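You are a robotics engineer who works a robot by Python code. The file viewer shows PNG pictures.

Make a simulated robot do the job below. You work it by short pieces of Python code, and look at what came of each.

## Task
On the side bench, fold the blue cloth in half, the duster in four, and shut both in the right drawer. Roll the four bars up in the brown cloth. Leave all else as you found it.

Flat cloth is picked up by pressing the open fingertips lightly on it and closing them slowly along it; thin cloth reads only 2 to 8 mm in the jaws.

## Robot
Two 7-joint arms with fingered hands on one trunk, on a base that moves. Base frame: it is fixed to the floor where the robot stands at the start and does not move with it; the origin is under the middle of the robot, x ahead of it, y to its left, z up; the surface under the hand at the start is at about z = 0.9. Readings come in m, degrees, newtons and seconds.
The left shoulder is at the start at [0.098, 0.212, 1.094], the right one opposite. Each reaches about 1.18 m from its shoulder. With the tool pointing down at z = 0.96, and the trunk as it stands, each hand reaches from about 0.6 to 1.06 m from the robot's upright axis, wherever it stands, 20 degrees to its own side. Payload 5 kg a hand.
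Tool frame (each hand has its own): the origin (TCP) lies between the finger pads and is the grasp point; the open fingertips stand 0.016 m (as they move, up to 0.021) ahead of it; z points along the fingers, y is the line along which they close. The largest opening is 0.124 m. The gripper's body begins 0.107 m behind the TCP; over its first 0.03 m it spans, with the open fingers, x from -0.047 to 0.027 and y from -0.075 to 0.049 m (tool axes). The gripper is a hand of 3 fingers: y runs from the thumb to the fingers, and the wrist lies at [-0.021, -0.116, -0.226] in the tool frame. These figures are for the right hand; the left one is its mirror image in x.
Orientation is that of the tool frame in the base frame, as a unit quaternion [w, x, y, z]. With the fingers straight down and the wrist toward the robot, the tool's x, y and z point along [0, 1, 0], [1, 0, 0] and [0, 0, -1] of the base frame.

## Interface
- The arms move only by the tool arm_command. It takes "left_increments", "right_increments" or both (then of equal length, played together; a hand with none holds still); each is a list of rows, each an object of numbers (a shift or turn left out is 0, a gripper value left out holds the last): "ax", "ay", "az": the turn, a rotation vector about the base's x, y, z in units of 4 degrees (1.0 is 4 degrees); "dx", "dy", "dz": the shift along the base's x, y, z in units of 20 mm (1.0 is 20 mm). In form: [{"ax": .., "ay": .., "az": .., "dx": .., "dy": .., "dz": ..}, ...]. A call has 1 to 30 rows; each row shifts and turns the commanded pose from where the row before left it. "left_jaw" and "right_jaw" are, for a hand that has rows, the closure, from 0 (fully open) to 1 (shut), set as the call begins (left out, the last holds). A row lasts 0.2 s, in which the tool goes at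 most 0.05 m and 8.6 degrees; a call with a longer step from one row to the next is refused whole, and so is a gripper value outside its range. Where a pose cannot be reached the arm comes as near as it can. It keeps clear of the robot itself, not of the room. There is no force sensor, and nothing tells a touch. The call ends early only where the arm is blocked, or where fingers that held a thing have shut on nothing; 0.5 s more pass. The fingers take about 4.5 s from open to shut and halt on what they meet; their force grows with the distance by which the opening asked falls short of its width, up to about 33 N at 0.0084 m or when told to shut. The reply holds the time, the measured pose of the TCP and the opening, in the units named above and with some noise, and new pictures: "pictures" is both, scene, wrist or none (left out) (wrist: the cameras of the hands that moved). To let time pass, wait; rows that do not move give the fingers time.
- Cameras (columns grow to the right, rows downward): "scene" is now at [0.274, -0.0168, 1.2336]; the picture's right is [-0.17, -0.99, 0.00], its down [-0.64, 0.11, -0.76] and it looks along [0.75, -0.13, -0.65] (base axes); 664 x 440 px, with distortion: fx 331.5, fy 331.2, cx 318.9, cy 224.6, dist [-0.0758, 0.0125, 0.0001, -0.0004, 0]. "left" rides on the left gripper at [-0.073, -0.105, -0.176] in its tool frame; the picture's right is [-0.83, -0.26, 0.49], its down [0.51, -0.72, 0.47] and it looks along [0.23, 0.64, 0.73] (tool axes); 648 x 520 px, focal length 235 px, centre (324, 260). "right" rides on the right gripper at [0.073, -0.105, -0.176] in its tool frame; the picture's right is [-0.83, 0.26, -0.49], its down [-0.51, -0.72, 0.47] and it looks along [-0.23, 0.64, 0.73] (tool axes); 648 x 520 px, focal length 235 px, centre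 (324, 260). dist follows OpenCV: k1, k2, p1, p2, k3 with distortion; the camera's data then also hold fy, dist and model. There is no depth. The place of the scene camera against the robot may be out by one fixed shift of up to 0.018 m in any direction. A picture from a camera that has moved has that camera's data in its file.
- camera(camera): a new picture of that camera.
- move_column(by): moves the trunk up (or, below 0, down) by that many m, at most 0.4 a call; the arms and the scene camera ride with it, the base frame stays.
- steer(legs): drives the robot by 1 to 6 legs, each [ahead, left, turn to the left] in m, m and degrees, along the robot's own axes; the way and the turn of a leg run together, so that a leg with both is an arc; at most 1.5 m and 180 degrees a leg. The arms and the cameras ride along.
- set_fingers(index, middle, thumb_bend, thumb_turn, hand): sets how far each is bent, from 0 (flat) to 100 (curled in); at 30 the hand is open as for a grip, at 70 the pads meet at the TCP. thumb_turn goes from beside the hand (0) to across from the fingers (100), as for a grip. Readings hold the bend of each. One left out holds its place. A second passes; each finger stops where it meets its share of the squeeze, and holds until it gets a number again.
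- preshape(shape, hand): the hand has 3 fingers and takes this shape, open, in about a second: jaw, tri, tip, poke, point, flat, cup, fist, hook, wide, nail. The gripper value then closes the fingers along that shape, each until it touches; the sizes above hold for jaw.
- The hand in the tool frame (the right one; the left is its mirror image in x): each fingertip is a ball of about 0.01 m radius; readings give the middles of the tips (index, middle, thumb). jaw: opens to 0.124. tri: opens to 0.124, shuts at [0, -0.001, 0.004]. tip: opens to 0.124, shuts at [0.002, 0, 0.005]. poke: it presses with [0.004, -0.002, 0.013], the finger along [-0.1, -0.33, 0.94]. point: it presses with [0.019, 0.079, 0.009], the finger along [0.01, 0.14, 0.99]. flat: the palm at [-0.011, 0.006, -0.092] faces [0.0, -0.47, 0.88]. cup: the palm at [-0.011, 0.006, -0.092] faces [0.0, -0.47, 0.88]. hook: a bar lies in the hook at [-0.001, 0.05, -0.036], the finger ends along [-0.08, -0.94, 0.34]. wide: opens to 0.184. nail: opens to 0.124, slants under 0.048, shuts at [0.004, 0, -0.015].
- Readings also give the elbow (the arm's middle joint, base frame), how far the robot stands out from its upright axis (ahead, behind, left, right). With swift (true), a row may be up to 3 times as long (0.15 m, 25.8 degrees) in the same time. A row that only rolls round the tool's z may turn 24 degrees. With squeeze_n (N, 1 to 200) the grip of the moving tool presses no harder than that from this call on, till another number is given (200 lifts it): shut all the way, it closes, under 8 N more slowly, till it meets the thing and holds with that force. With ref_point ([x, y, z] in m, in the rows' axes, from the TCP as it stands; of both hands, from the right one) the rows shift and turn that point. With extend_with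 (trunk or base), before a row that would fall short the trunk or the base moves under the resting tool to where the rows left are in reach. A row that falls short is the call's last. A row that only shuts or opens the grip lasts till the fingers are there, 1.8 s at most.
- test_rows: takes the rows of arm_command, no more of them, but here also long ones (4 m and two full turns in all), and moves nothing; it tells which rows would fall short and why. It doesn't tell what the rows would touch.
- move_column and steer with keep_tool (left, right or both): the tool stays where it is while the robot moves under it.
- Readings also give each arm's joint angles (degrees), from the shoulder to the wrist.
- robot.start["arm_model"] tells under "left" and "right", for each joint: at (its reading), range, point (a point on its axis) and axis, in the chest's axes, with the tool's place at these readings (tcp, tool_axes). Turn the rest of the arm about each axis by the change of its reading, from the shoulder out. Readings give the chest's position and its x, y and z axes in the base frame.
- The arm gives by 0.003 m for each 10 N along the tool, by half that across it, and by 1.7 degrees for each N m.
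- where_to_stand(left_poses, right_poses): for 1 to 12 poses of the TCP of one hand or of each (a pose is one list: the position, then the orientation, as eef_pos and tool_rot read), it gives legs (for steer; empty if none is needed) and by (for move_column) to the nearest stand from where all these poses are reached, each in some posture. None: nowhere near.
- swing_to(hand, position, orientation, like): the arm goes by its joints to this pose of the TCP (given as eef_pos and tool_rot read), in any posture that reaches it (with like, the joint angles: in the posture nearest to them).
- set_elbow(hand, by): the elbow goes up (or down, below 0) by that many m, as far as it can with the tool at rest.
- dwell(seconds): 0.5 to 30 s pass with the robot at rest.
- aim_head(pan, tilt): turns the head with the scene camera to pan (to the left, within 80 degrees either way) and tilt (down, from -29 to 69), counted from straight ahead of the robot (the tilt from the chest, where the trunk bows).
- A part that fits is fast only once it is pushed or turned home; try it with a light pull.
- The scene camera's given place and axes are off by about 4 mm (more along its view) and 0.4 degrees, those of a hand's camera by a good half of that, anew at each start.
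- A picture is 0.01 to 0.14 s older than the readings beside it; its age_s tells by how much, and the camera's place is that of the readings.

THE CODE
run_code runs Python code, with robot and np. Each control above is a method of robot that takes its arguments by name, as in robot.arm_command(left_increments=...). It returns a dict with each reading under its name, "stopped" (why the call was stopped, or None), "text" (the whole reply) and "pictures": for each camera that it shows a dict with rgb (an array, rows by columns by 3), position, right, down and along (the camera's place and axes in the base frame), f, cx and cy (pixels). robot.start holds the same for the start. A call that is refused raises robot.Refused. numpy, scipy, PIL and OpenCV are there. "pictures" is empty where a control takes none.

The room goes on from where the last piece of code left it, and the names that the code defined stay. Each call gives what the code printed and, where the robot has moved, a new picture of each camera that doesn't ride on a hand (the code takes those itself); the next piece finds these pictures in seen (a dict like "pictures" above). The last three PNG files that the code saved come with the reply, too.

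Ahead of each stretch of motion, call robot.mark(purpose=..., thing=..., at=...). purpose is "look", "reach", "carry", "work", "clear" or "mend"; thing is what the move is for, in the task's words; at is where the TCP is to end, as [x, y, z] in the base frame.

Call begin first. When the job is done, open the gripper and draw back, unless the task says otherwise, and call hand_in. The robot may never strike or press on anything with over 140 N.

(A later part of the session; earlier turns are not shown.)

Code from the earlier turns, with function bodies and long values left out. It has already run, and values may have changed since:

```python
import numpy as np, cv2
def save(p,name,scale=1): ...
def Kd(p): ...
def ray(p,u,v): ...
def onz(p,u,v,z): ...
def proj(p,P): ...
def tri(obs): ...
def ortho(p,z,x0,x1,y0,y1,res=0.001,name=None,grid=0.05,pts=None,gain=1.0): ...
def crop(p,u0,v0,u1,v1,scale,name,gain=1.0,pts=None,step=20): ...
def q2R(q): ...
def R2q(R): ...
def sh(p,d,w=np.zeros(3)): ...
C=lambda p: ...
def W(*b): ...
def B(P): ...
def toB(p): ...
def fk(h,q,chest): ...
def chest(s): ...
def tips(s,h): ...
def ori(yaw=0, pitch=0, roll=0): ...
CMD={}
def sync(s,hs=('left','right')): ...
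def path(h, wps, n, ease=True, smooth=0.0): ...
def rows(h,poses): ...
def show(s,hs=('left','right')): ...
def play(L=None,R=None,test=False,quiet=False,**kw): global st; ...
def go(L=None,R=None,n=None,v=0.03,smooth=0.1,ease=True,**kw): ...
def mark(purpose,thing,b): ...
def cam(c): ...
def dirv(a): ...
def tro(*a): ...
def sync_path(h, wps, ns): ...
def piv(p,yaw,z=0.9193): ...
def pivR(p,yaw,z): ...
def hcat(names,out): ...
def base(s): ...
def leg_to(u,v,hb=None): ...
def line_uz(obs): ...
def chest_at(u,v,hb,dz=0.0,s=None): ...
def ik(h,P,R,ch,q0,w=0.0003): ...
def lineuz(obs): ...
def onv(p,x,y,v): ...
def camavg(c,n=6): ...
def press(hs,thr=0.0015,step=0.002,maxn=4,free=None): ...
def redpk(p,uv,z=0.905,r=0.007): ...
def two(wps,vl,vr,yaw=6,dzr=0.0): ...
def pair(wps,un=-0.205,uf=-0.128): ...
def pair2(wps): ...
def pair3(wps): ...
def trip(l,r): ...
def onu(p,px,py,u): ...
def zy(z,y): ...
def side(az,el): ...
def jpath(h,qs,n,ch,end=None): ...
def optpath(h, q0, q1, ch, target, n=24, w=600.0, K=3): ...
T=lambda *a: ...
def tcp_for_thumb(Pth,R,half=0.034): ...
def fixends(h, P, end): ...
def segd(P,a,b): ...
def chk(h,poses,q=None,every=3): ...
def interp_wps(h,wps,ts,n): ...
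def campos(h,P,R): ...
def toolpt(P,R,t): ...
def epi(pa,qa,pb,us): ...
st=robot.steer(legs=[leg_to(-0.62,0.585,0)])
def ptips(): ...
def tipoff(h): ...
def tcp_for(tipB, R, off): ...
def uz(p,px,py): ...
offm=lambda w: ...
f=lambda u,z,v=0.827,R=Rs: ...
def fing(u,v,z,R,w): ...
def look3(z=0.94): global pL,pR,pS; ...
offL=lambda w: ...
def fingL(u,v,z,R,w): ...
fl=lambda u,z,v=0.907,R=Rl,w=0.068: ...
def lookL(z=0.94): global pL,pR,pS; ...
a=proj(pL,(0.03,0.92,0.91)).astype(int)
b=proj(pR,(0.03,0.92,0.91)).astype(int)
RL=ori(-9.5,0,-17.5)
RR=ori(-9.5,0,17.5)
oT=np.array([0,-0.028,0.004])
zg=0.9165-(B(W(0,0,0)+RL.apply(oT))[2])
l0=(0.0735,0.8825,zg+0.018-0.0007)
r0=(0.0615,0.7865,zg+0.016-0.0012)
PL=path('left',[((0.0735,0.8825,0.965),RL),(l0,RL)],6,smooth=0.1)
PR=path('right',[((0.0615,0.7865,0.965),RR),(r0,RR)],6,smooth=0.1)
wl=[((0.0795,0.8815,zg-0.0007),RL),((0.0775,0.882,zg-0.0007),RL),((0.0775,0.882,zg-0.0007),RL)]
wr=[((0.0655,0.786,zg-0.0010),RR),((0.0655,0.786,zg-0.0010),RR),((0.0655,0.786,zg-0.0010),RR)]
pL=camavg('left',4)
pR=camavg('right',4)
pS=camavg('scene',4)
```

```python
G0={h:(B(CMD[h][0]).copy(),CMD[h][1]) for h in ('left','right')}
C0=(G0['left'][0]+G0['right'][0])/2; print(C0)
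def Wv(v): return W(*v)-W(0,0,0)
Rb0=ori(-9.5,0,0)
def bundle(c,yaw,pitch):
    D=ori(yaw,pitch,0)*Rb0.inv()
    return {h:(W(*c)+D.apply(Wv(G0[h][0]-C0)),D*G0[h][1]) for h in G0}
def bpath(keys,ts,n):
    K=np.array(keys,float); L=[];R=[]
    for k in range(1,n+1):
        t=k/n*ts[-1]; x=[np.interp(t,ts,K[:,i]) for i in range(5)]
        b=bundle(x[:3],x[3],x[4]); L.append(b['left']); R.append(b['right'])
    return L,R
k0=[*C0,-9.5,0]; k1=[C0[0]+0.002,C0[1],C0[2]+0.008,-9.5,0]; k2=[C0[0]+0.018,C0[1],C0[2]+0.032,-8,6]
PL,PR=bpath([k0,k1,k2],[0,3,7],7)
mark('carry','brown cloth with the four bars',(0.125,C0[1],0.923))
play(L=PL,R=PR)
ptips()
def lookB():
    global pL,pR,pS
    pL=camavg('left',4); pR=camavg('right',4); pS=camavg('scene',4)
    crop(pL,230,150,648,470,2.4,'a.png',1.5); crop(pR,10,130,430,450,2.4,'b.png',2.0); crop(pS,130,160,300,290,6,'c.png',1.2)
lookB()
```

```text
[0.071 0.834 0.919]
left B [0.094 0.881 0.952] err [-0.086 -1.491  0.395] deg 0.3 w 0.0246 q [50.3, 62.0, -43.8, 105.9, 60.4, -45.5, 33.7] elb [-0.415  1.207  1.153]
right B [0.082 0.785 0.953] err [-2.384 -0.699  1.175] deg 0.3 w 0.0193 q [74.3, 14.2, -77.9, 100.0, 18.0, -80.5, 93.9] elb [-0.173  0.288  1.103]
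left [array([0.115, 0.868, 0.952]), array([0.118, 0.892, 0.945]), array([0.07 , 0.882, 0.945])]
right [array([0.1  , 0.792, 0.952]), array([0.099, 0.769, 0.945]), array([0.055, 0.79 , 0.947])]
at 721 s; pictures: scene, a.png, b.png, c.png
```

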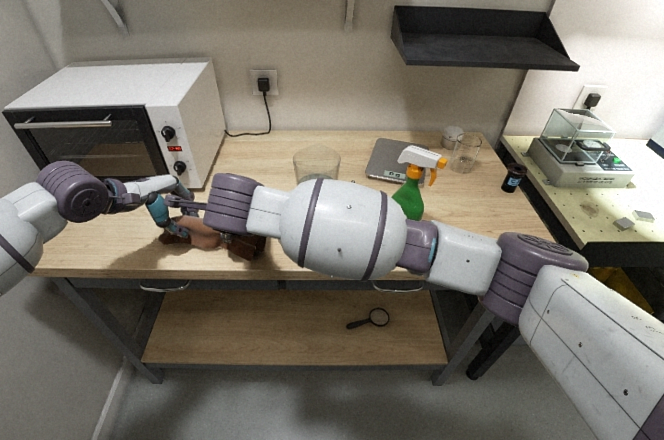

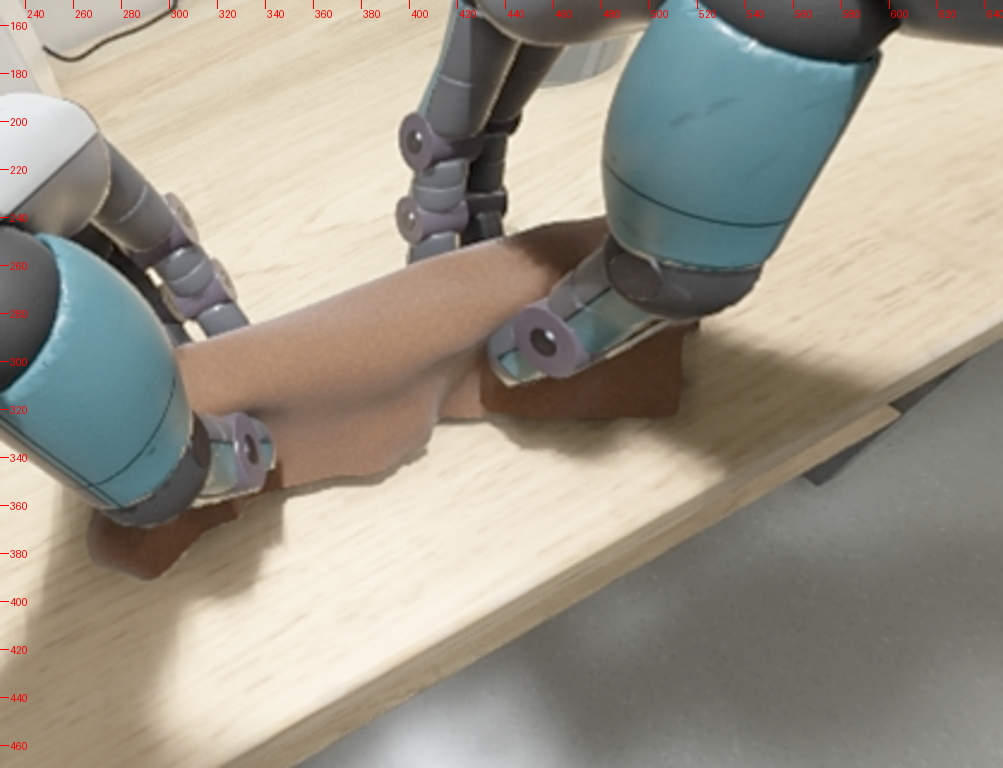

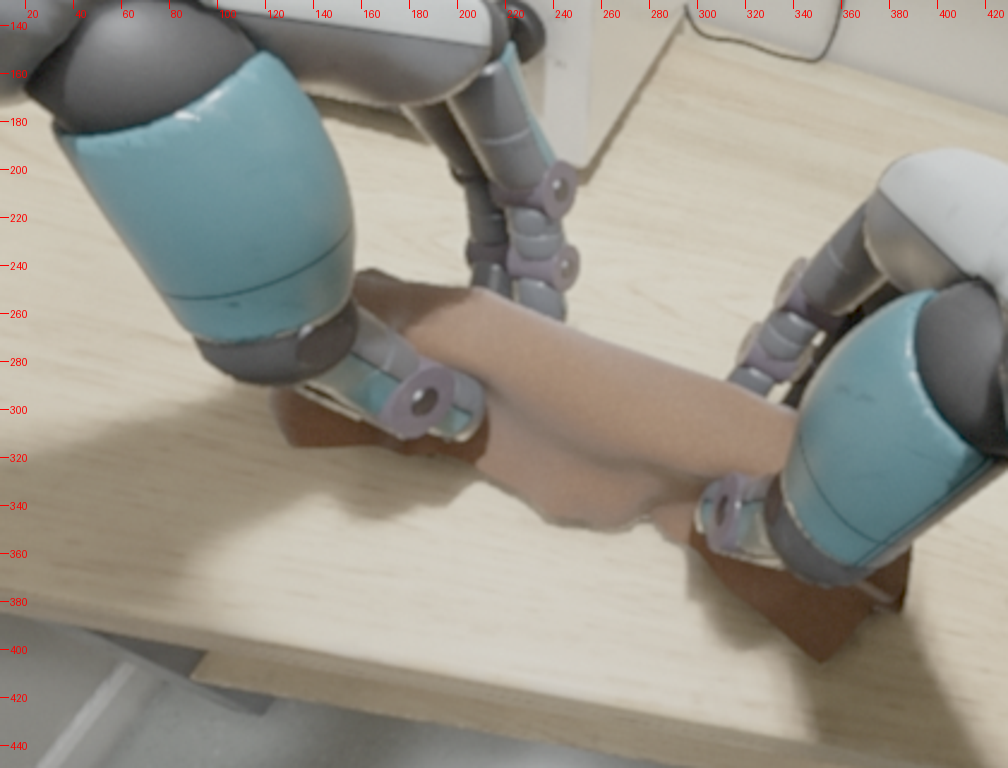

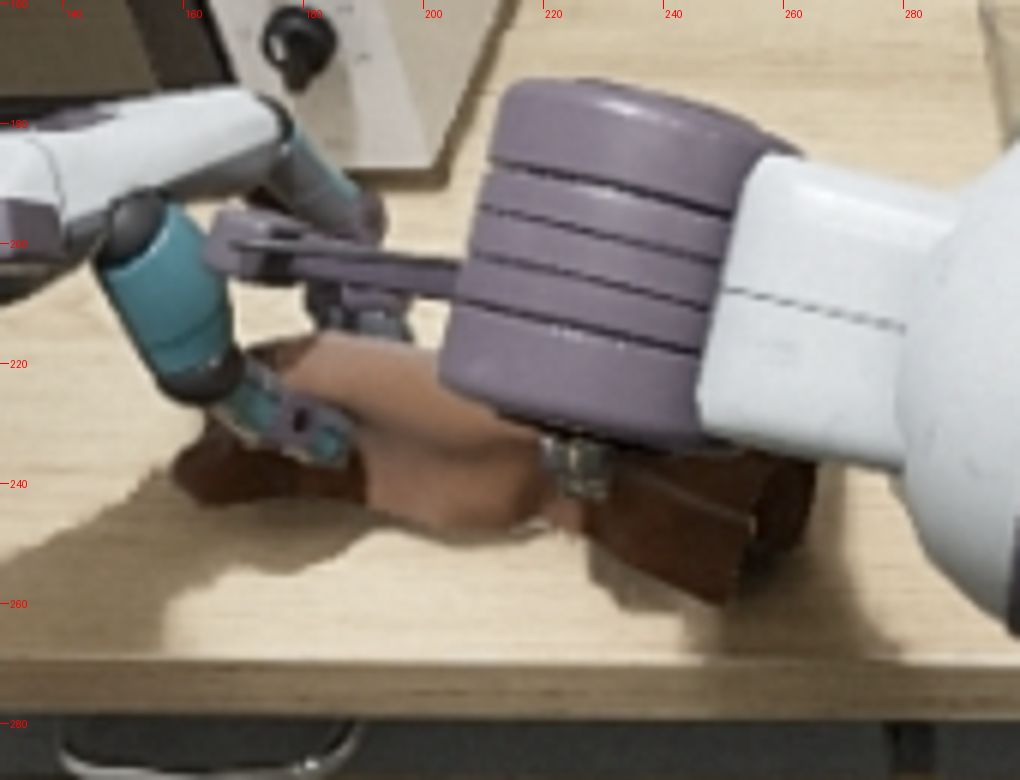

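```python
k3=[0.125,C0[1],0.975,-3,24]; k4=[0.165,C0[1]-0.002,0.978,0,44]
PL,PR=bpath([k2,k3,k4],[0,7,14],14)
chk('left',PL,every=5); chk('right',PR,every=5)
print([round(float(np.linalg.norm(campos('left',B(a[0]),a[1])-campos('right',B(b[0]),b[1]))),3) for a,b in zip(PL,PR)])
play(L=PL,R=PR,test=True)
```

```text
l [0.117 0.882 0.968] [ 43.  62. -38. 109.  44. -35.  43.] 0.0 elb [-0.436  1.206  1.134] wr [-0.053  0.984  1.128] bottle 0.509
l [0.142 0.882 0.975] [ 33.  55. -28. 108.  24. -27.  50.] 0.0 elb [-0.459  1.179  1.076] wr [-0.065  0.976  1.089] bottle 0.506
l [0.163 0.88  0.977] [ 27.  46. -20. 105.  11. -19.  49.] 0.0 elb [-0.476  1.131  1.012] wr [-0.065  0.969  1.046] bottle 0.505
r [0.113 0.786 0.969] [ 75.  15. -81. 100.   6. -75.  94.] 0.0 elb [-0.17   0.28   1.109] wr [-0.07   0.711  1.129] bottle 0.243
r [0.142 0.785 0.977] [ 75.  16. -85.  98.  -9. -69.  98.] 0.0 elb [-0.174  0.273  1.105] wr [-0.07   0.703  1.091] bottle 0.244
r [0.167 0.784 0.979] [ 74.  16. -87.  95. -24. -64. 103.] 0.0 elb [-0.18   0.271  1.096] wr [-0.062  0.696  1.049] bottle 0.247
[0.063, 0.063, 0.063, 0.063, 0.063, 0.063, 0.063, 0.063, 0.063, 0.063, 0.063, 0.063, 0.063, 0.063]
every row is in reach
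left fingertips at the last pose, as now bent (base frame): [[0.767, 0.39, 0.991], [0.776, 0.412, 0.986], [0.736, 0.403, 0.957]]
right fingertips at the last pose, as now bent (base frame): [[0.752, 0.315, 0.99], [0.753, 0.29, 0.986], [0.718, 0.311, 0.958]]
at 721 s; pictures: scene
```

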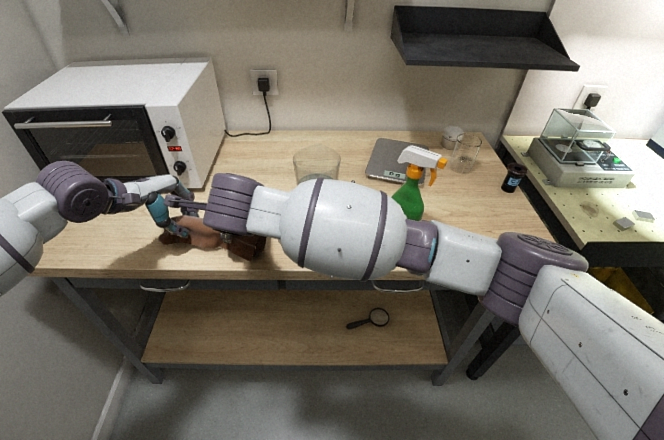

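```python
play(L=PL,R=PR)
ptips()
lookB()
```

```text
left B [0.164 0.879 0.977] err [ 0.324 -1.215 -0.215] deg 0.1 w 0.0245 q [27.4, 46.5, -20.6, 105.4, 9.5, -18.8, 51.0] elb [-0.474  1.135  1.016]
right B [0.164 0.784 0.98 ] err [-2.195  0.115  0.915] deg 0.3 w 0.0182 q [74.1, 16.6, -87.5, 95.3, -24.1, -64.2, 103.3] elb [-0.181  0.27   1.097]
left [array([0.181, 0.87 , 0.99 ]), array([0.185, 0.893, 0.985]), array([0.148, 0.877, 0.955])]
right [array([0.178, 0.794, 0.99 ]), array([0.183, 0.771, 0.986]), array([0.145, 0.785, 0.957])]
at 725 s; pictures: scene, a.png, b.png, c.png
```

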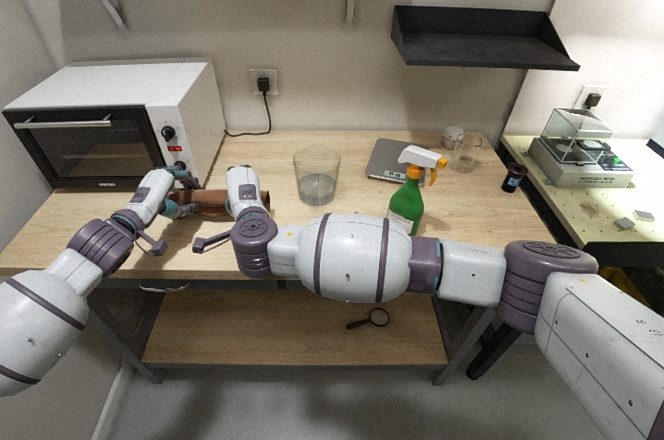

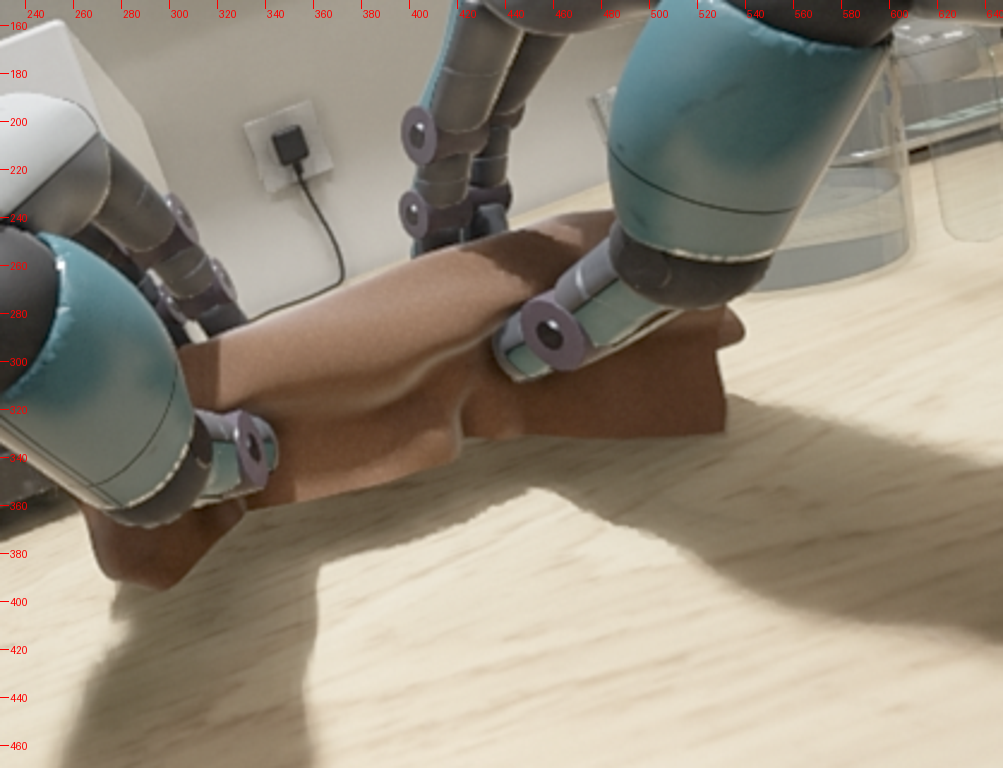

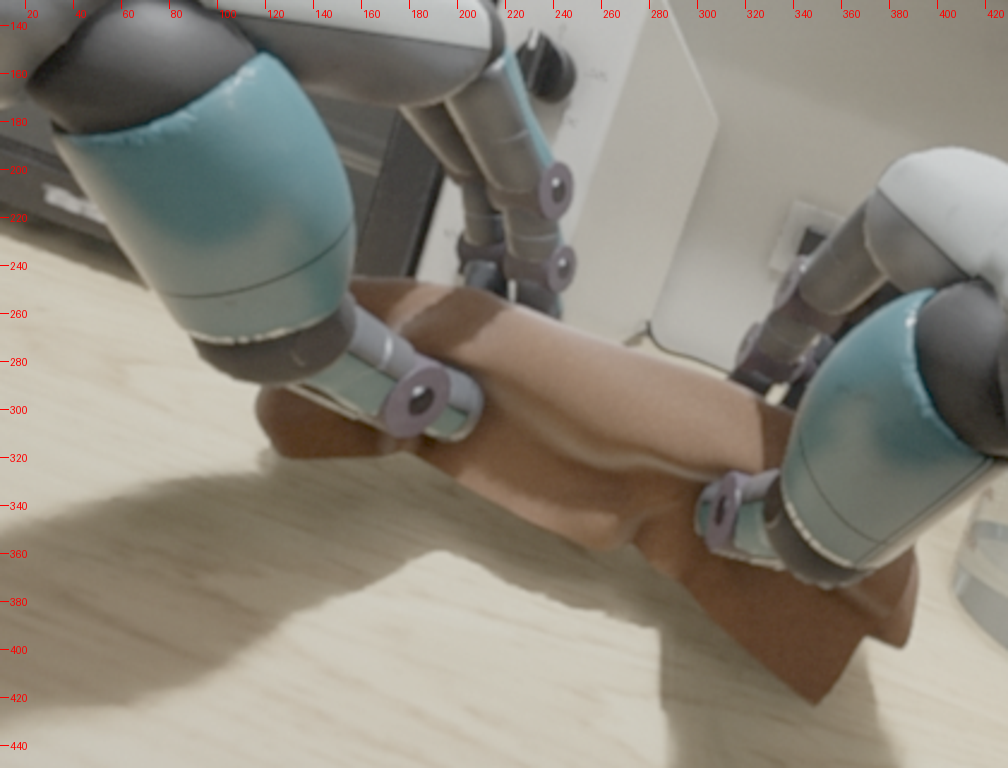

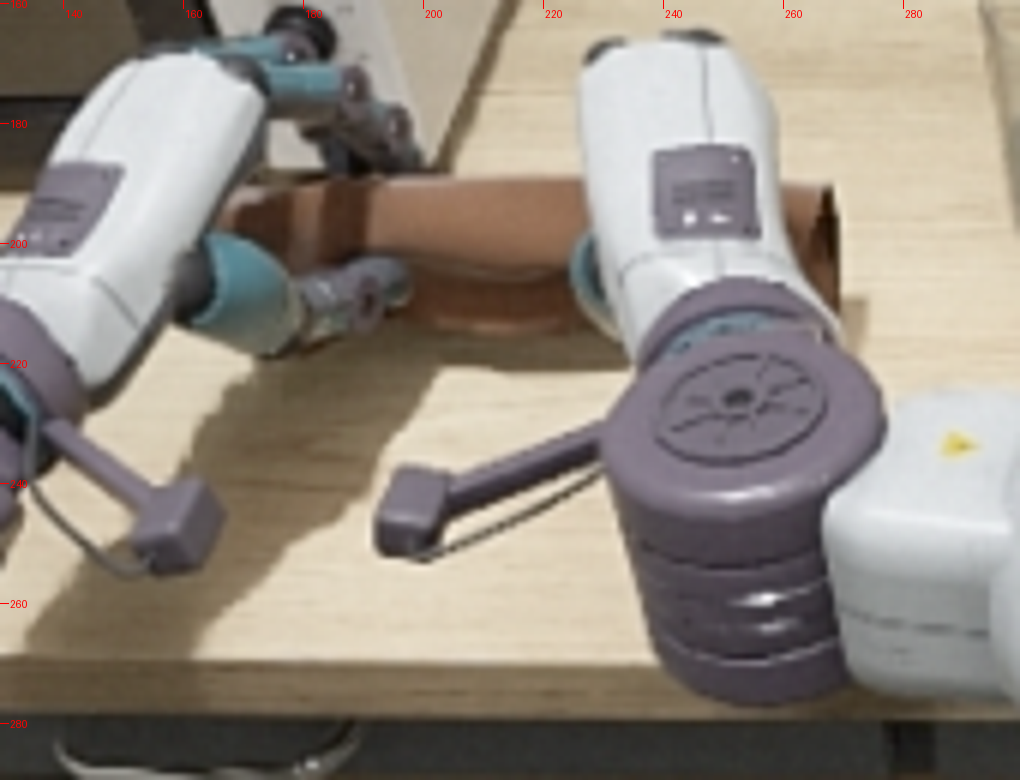

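```python
print('right corner',T((pL,531,329),(pR,349,422)))
print('flute',T((pL,419,341),(pR,263,359)))
print('left ear',T((pL,297,395),(pR,131,320)))
print('left notch',T((pL,331,362),(pR,180,317)))
print('right notch',T((pL,423,332),(pR,274,356)))
print(pL['position'],pR['position'])
```

```text
right corner (array([0.103, 0.748, 0.933]), [0.0002, 0.0002])
flute (array([0.119, 0.818, 0.943]), [0.0008, 0.0008])
left ear (array([0.112, 0.913, 0.941]), [0.001, 0.001])
left notch (array([0.116, 0.883, 0.953]), [0.001, 0.001])
right notch (array([0.125, 0.811, 0.945]), [0.0005, 0.0005])
[-0.044  0.863  1.041] [-0.042  0.8    1.045]
at 725 s; pictures: none, as the robot has not moved
```

```python
pL=camavg('left',8); pR=camavg('right',8); pS=camavg('scene',8)
tl=B(tips(st,'left')[2]); tr=B(tips(st,'right')[2])
print('L thumb in L,R',proj(pL,tl),proj(pR,tl)); print('R thumb in L,R',proj(pL,tr),proj(pR,tr)); print('scene',proj(pS,tl))
crop(pL,255,270,475,410,4.6,'a.png',1.9,step=10); crop(pR,105,250,335,400,4.4,'b.png',2.5,step=10); crop(pS,160,175,250,235,11,'c.png',1.7,step=10)
```

```text
L thumb in L,R [334.439 336.047] [211.757 304.747]
R thumb in L,R [436.853 298.34 ] [314.271 341.541]
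scene [194.788 204.524]
at 725 s; pictures: a.png, b.png, c.png
```

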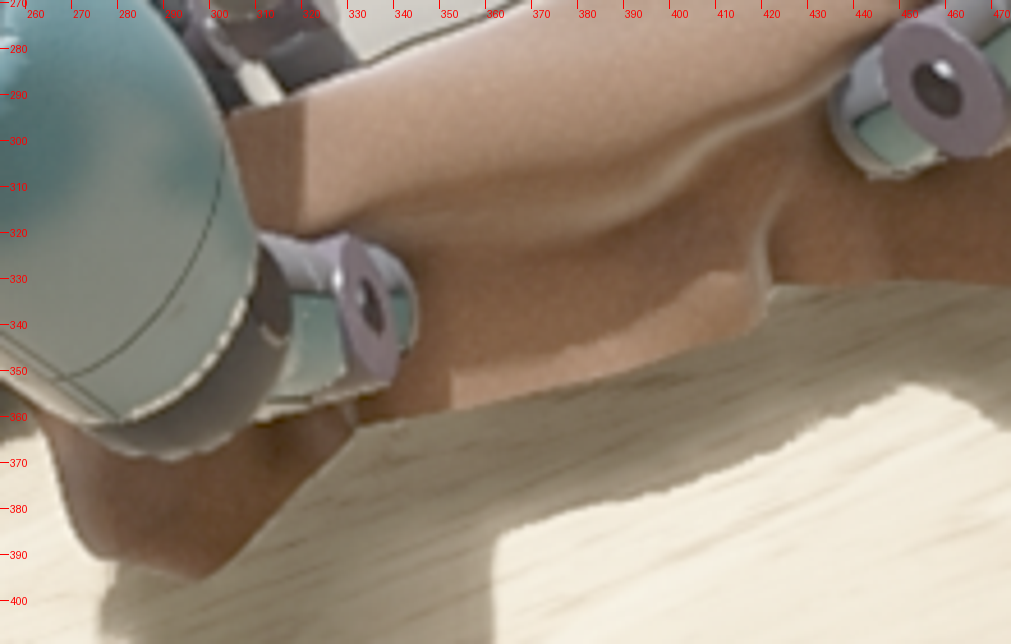

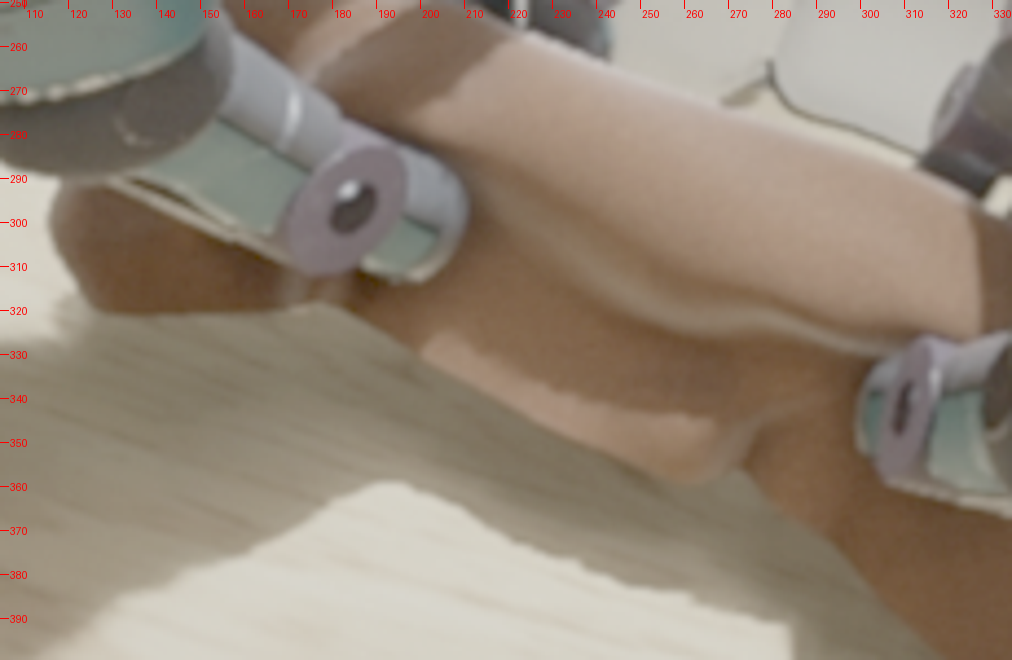

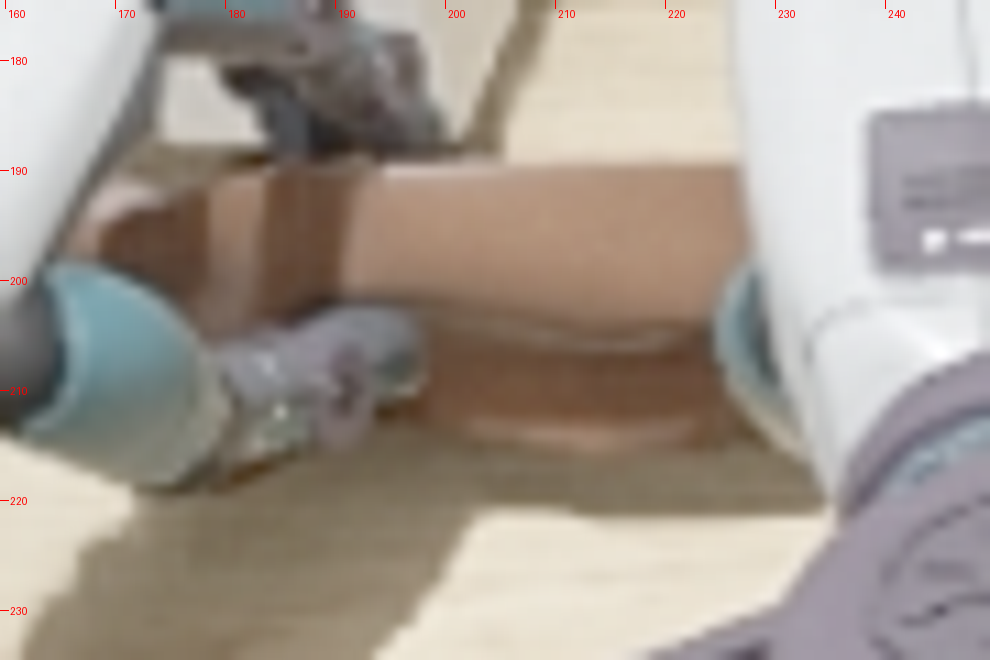

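```python
pR2=dict(pR); pR2['position']=np.array(pR['position'])+[0,-0.0115,0]
print('L thumb',T((pL,333,335),(pR2,198,299)),tl,'R thumb',T((pL,447,296),(pR2,311,342)),tr)
for n,a,b in (('right corner',(531,329),(349,422)),('flute',(419,341),(263,359)),('ear',(298,395),(128,320)),('left notch',(331,362),(180,318)),('right notch',(422,331),(274,356)),('lit',(352,359),(200,330))):
    print(n,T((pL,*a),(pR2,*b)))
```

```text
L thumb (array([0.147, 0.877, 0.957]), [0.0003, 0.0003]) [0.148 0.877 0.955] R thumb (array([0.146, 0.776, 0.955]), [0.0001, 0.0001]) [0.145 0.785 0.957]
right corner (array([0.129, 0.727, 0.913]), [0.0007, 0.0007])
flute (array([0.149, 0.809, 0.924]), [0.0001, 0.0001])
ear (array([0.133, 0.92 , 0.926]), [0.0002, 0.0002])
left notch (array([0.147, 0.887, 0.935]), [0.0, 0.0])
right notch (array([0.156, 0.802, 0.927]), [0.0008, 0.0008])
lit (array([0.151, 0.869, 0.929]), [0.0001, 0.0001])
at 725 s; pictures: none, as the robot has not moved
```

```python
vC=C0[1]-0.002
k5=[0.168,vC,0.970,0,48]; k6=[0.145,vC,0.957,0,48]; k7=[0.118,vC,0.944,0,45]
PL,PR=bpath([k4,k5,k6,k7],[0,3,9,15],15)
chk('left',PL,every=3)
mark('work','brown cloth with the four bars',(0.105,vC,0.924))
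play(L=PL,R=PR)
ptips()
lookB()
```

```text
l [0.167 0.88  0.969] [ 25.  43. -17. 104.   6. -14.  50.] 0.0 elb [-0.484  1.114  0.992] wr [-0.066  0.969  1.022] bottle 0.507
l [0.155 0.88  0.962] [ 23.  43. -16. 105.   5. -13.  50.] 0.0 elb [-0.496  1.113  0.988] wr [-0.078  0.969  1.016] bottle 0.509
l [0.144 0.88  0.956] [ 21.  42. -15. 106.   4. -13.  50.] 0.0 elb [-0.508  1.111  0.984] wr [-0.089  0.969  1.009] bottle 0.511
l [0.13  0.88  0.949] [ 19.  43. -15. 107.   5. -14.  50.] 0.0 elb [-0.518  1.117  0.987] wr [-0.101  0.969  1.009] bottle 0.513
l [0.116 0.88  0.943] [ 18.  44. -14. 109.   5. -15.  51.] 0.0 elb [-0.528  1.122  0.991] wr [-0.113  0.969  1.008] bottle 0.514
left B [0.116 0.879 0.943] err [-0.67  -1.807  0.111] deg 0.4 w 0.0245 q [17.5, 43.4, -14.2, 108.6, 5.1, -15.1, 50.3] elb [-0.53   1.119  0.988]
right B [0.117 0.783 0.947] err [-2.386 -0.755  1.589] deg 0.4 w 0.0181 q [70.2, 17.3, -89.9, 98.5, -30.2, -68.0, 105.5] elb [-0.2    0.263  1.07 ]
left [array([0.133, 0.869, 0.957]), array([0.137, 0.892, 0.951]), array([0.101, 0.876, 0.922])]
right [array([0.131, 0.793, 0.957]), array([0.136, 0.77 , 0.953]), array([0.099, 0.784, 0.923])]
at 729 s; pictures: scene, a.png, b.png, c.png
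```

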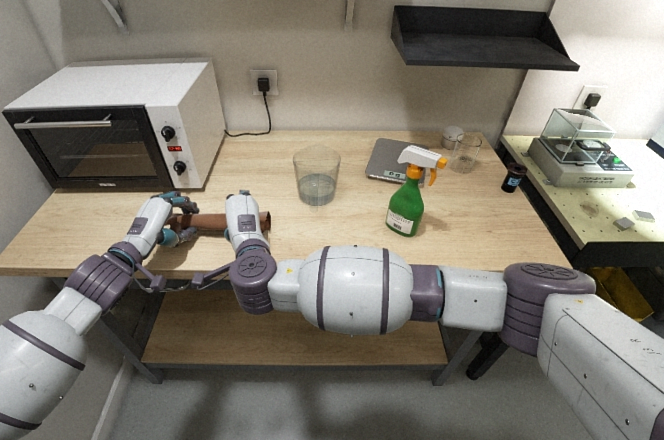

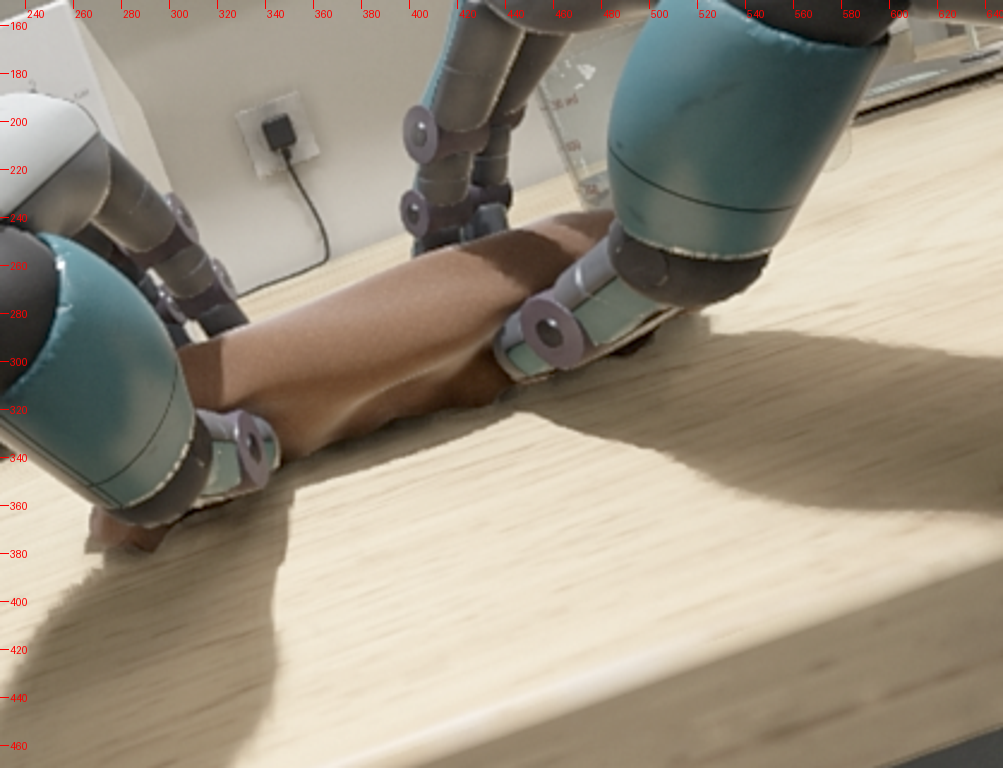

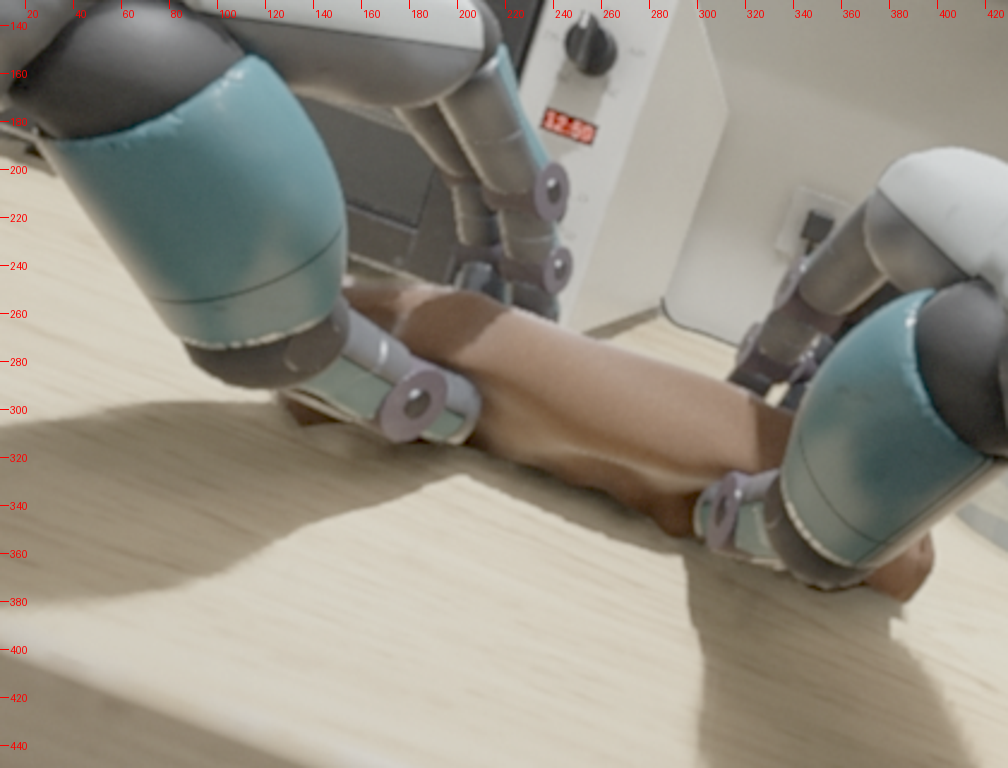

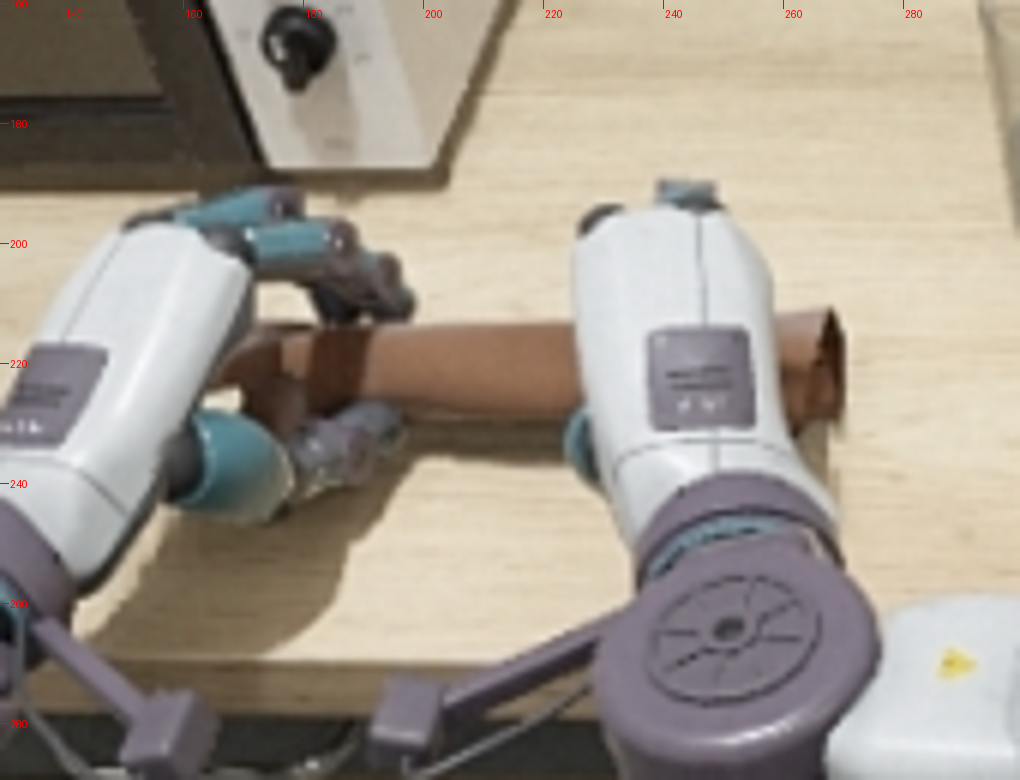

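```python
k8=[0.108,vC,0.9345,0,38]; k9=[0.105,vC,0.9295,0,25]; k10=[0.107,vC,0.927,0,12]; k11=[0.110,vC,0.9235,0,0]
PL,PR=bpath([k7,k8,k9,k10,k11],[0,4,8,12,16],16)
chk('left',PL,every=4)
play(L=PL,R=PR)
ptips()
lookB()
```

```text
l [0.106 0.88  0.933] [ 20.  49. -18. 110.  11. -22.  52.] 0.0 elb [-0.518  1.148  1.019] wr [-0.113  0.969  1.027] bottle 0.515
l [0.103 0.88  0.929] [ 29.  55. -27. 111.  26. -33.  50.] 0.0 elb [-0.479  1.181  1.07 ] wr [-0.09   0.969  1.069] bottle 0.515
l [0.105 0.88  0.927] [ 39.  57. -34. 108.  42. -44.  45.] 0.0 elb [-0.438  1.186  1.097] wr [-0.052  0.969  1.107] bottle 0.516
l [0.108 0.88  0.924] [ 47.  55. -37. 103.  53. -56.  40.] 0.0 elb [-0.399  1.174  1.104] wr [-0.008  0.969  1.132] bottle 0.516
left B [0.108 0.88  0.931] err [-0.378 -0.755  7.25 ] deg 1.2 w 0.0253 q [48.9, 56.6, -40.4, 103.5, 53.0, -54.0, 41.8] elb [-0.398  1.182  1.119]
right B [0.11  0.782 0.933] err [-2.132 -1.576  9.95 ] deg 0.6 w 0.0196 q [78.2, 15.4, -79.9, 92.7, 30.2, -69.0, 85.1] elb [-0.16   0.278  1.13 ]
left [array([0.129, 0.87 , 0.929]), array([0.129, 0.893, 0.923]), array([0.081, 0.877, 0.926])]
right [array([0.127, 0.793, 0.931]), array([0.127, 0.769, 0.925]), array([0.08 , 0.783, 0.929])]
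at 733 s; pictures: scene, a.png, b.png, c.png
```

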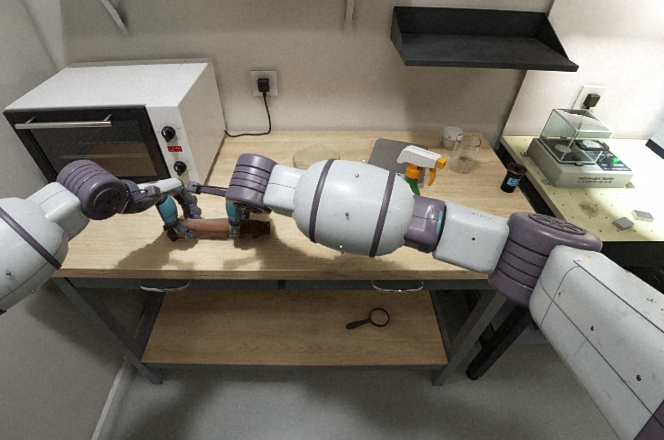

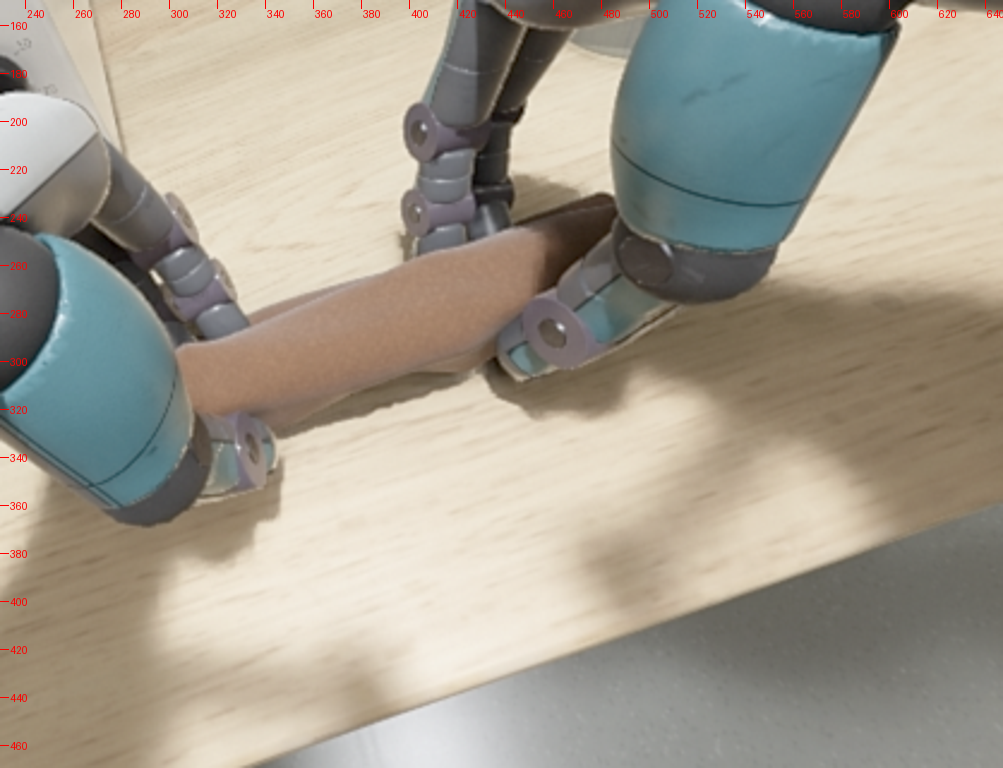

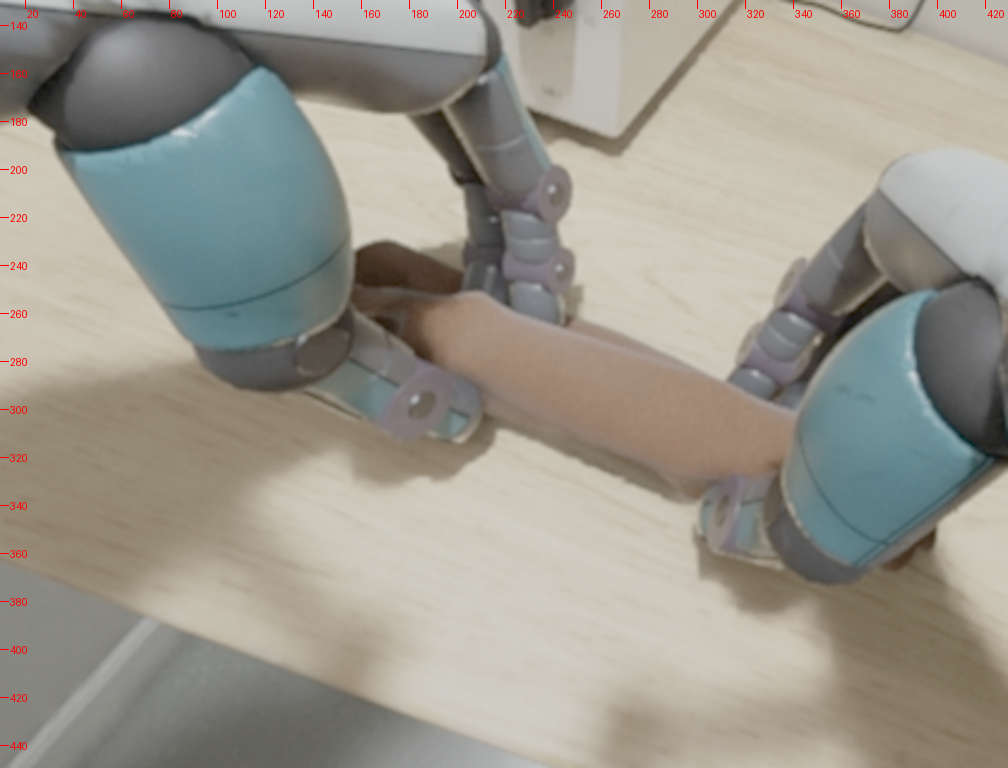

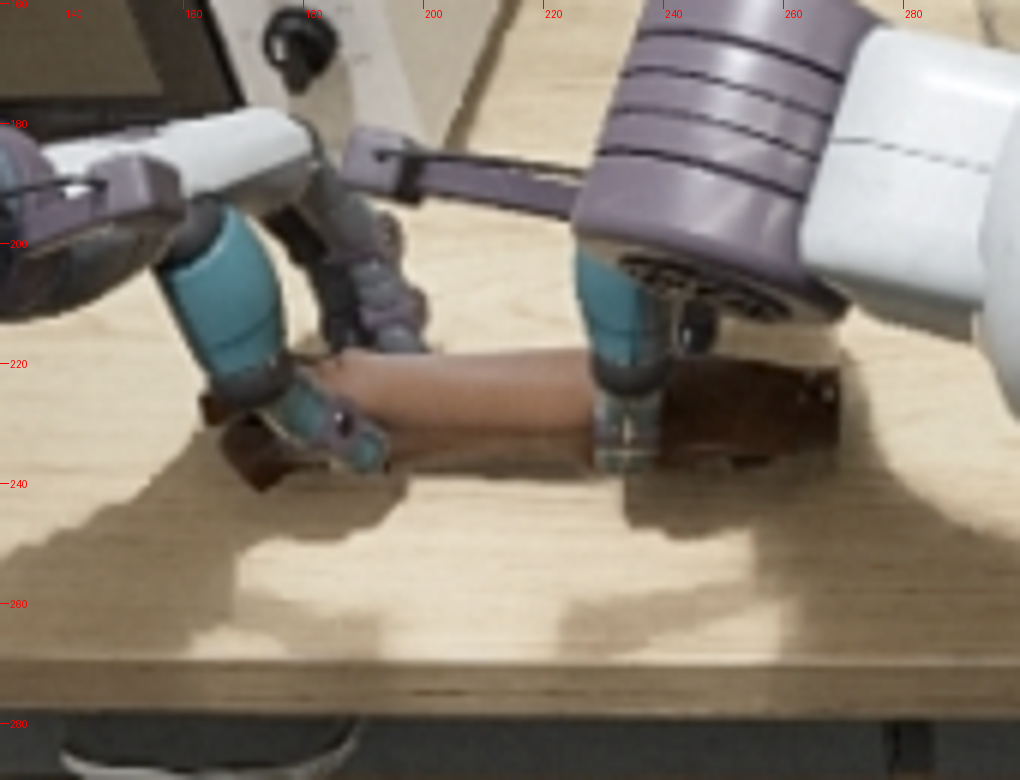

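```python
cl=B(CMD['left'][0]); cr=B(CMD['right'][0]); RL2=CMD['left'][1]; RR2=CMD['right'][1]
wl=[(cl+[-0.001,0,0.006],RL2),(cl+[-0.002,0,0.007],RL2),(cl+[-0.002,0.004,0.030],RL2),(cl+[-0.002,0.025,0.075],ori(-2,-6,-13))]
wr=[(cr+[-0.002,0,0.008],RR2),(cr+[-0.003,0,0.009],RR2),(cr+[-0.003,-0.004,0.032],RR2),(cr+[-0.003,-0.025,0.075],ori(2,-6,13))]
ts=[0,1,6,9,13]
mark('clear','brown cloth with the four bars',wl[-1][0])
play(L=interp_wps('left',wl,ts,13),R=interp_wps('right',wr,ts,13),left_jaw=0.55,right_jaw=0.55)
ptips()
pL=camavg('left',6); pR=camavg('right',6); pS=camavg('scene',6)
print(pL['position'],pR['position'])
ortho(pL,0.925,0.02,0.20,0.68,0.98,0.0003,'a.png',grid=0.02,gain=1.4)
ortho(pR,0.925,0.02,0.20,0.68,0.98,0.0003,'b.png',grid=0.02,gain=1.9); crop(pS,145,185,290,265,7,'c.png',1.4)
```

```text
left B [0.106 0.904 0.998] err [ 0.075 -0.967 -0.55 ] deg 0.2 w 0.0566 q [57.8, 57.3, -40.5, 102.5, 61.3, -68.5, 36.4] elb [-0.369  1.186  1.153]
right B [0.107 0.758 0.999] err [-1.812 -0.353  0.35 ] deg 0.4 w 0.0566 q [84.1, 16.0, -76.6, 93.4, 43.7, -77.3, 77.1] elb [-0.141  0.272  1.176]
left [array([0.142, 0.893, 0.99 ]), array([0.143, 0.916, 0.986]), array([0.067, 0.904, 0.998])]
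right [array([0.144, 0.769, 0.991]), array([0.145, 0.747, 0.986]), array([0.069, 0.757, 0.999])]
[0.02  0.876 1.196] [0.023 0.787 1.197]
at 737 s; pictures: scene, a.png, b.png, c.png
```

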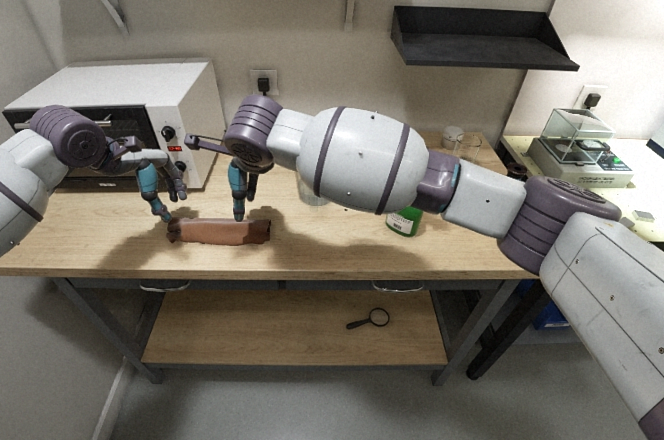

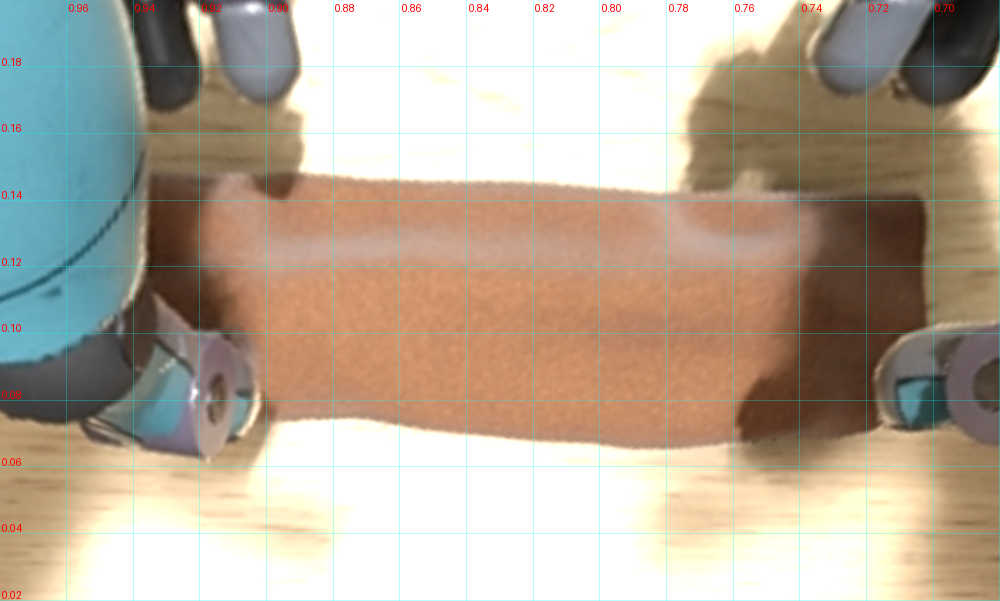

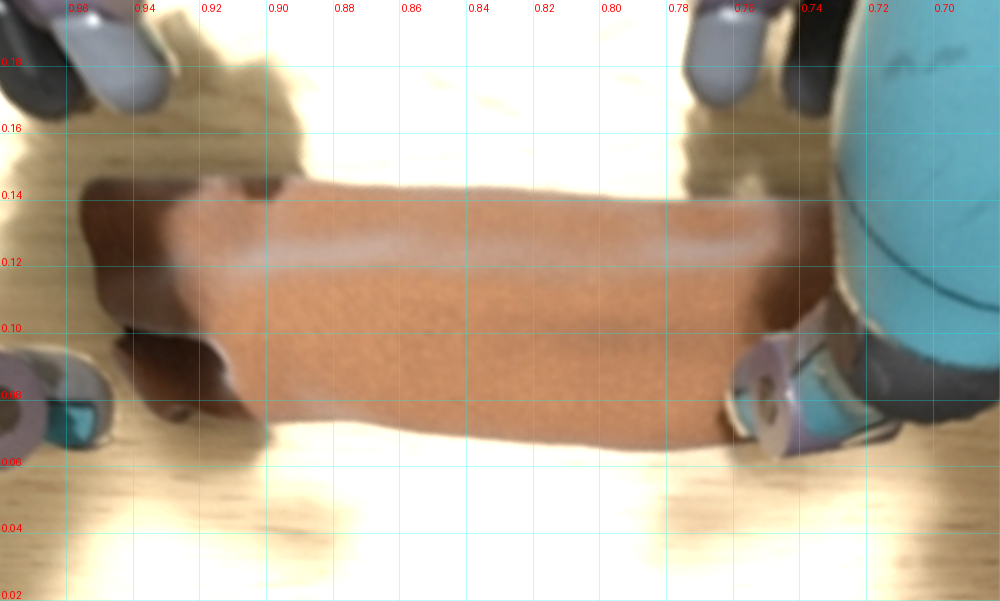

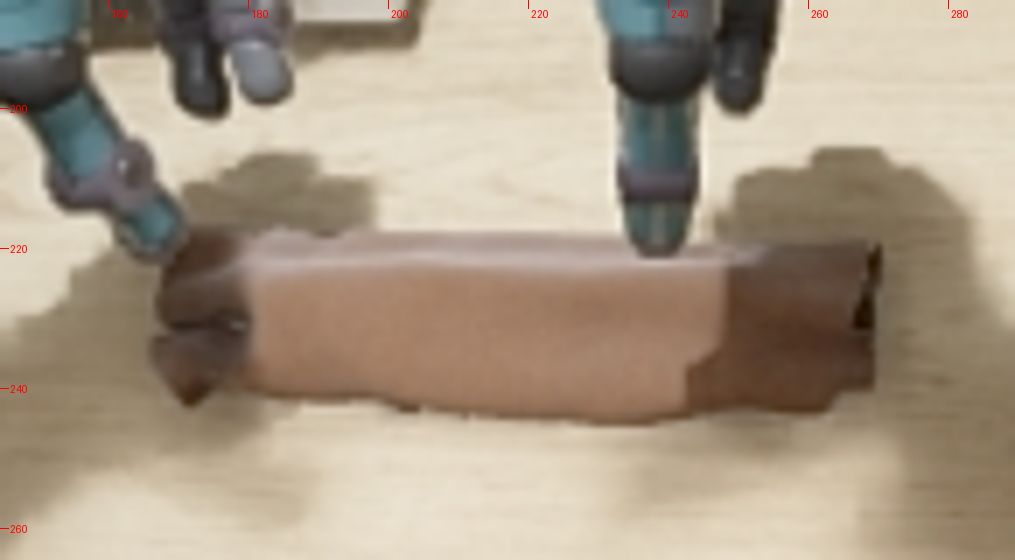

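```python
pL=camavg('left',10); pR=camavg('right',10); pS=camavg('scene',12)
crop(pL,310,220,530,400,4.6,'a.png',1.6,step=10); crop(pR,120,215,350,400,4.4,'b.png',2.2,step=10); crop(pS,155,205,280,255,8,'c.png',1.7,step=10)
```

```text
at 737 s; pictures: a.png, b.png, c.png
```

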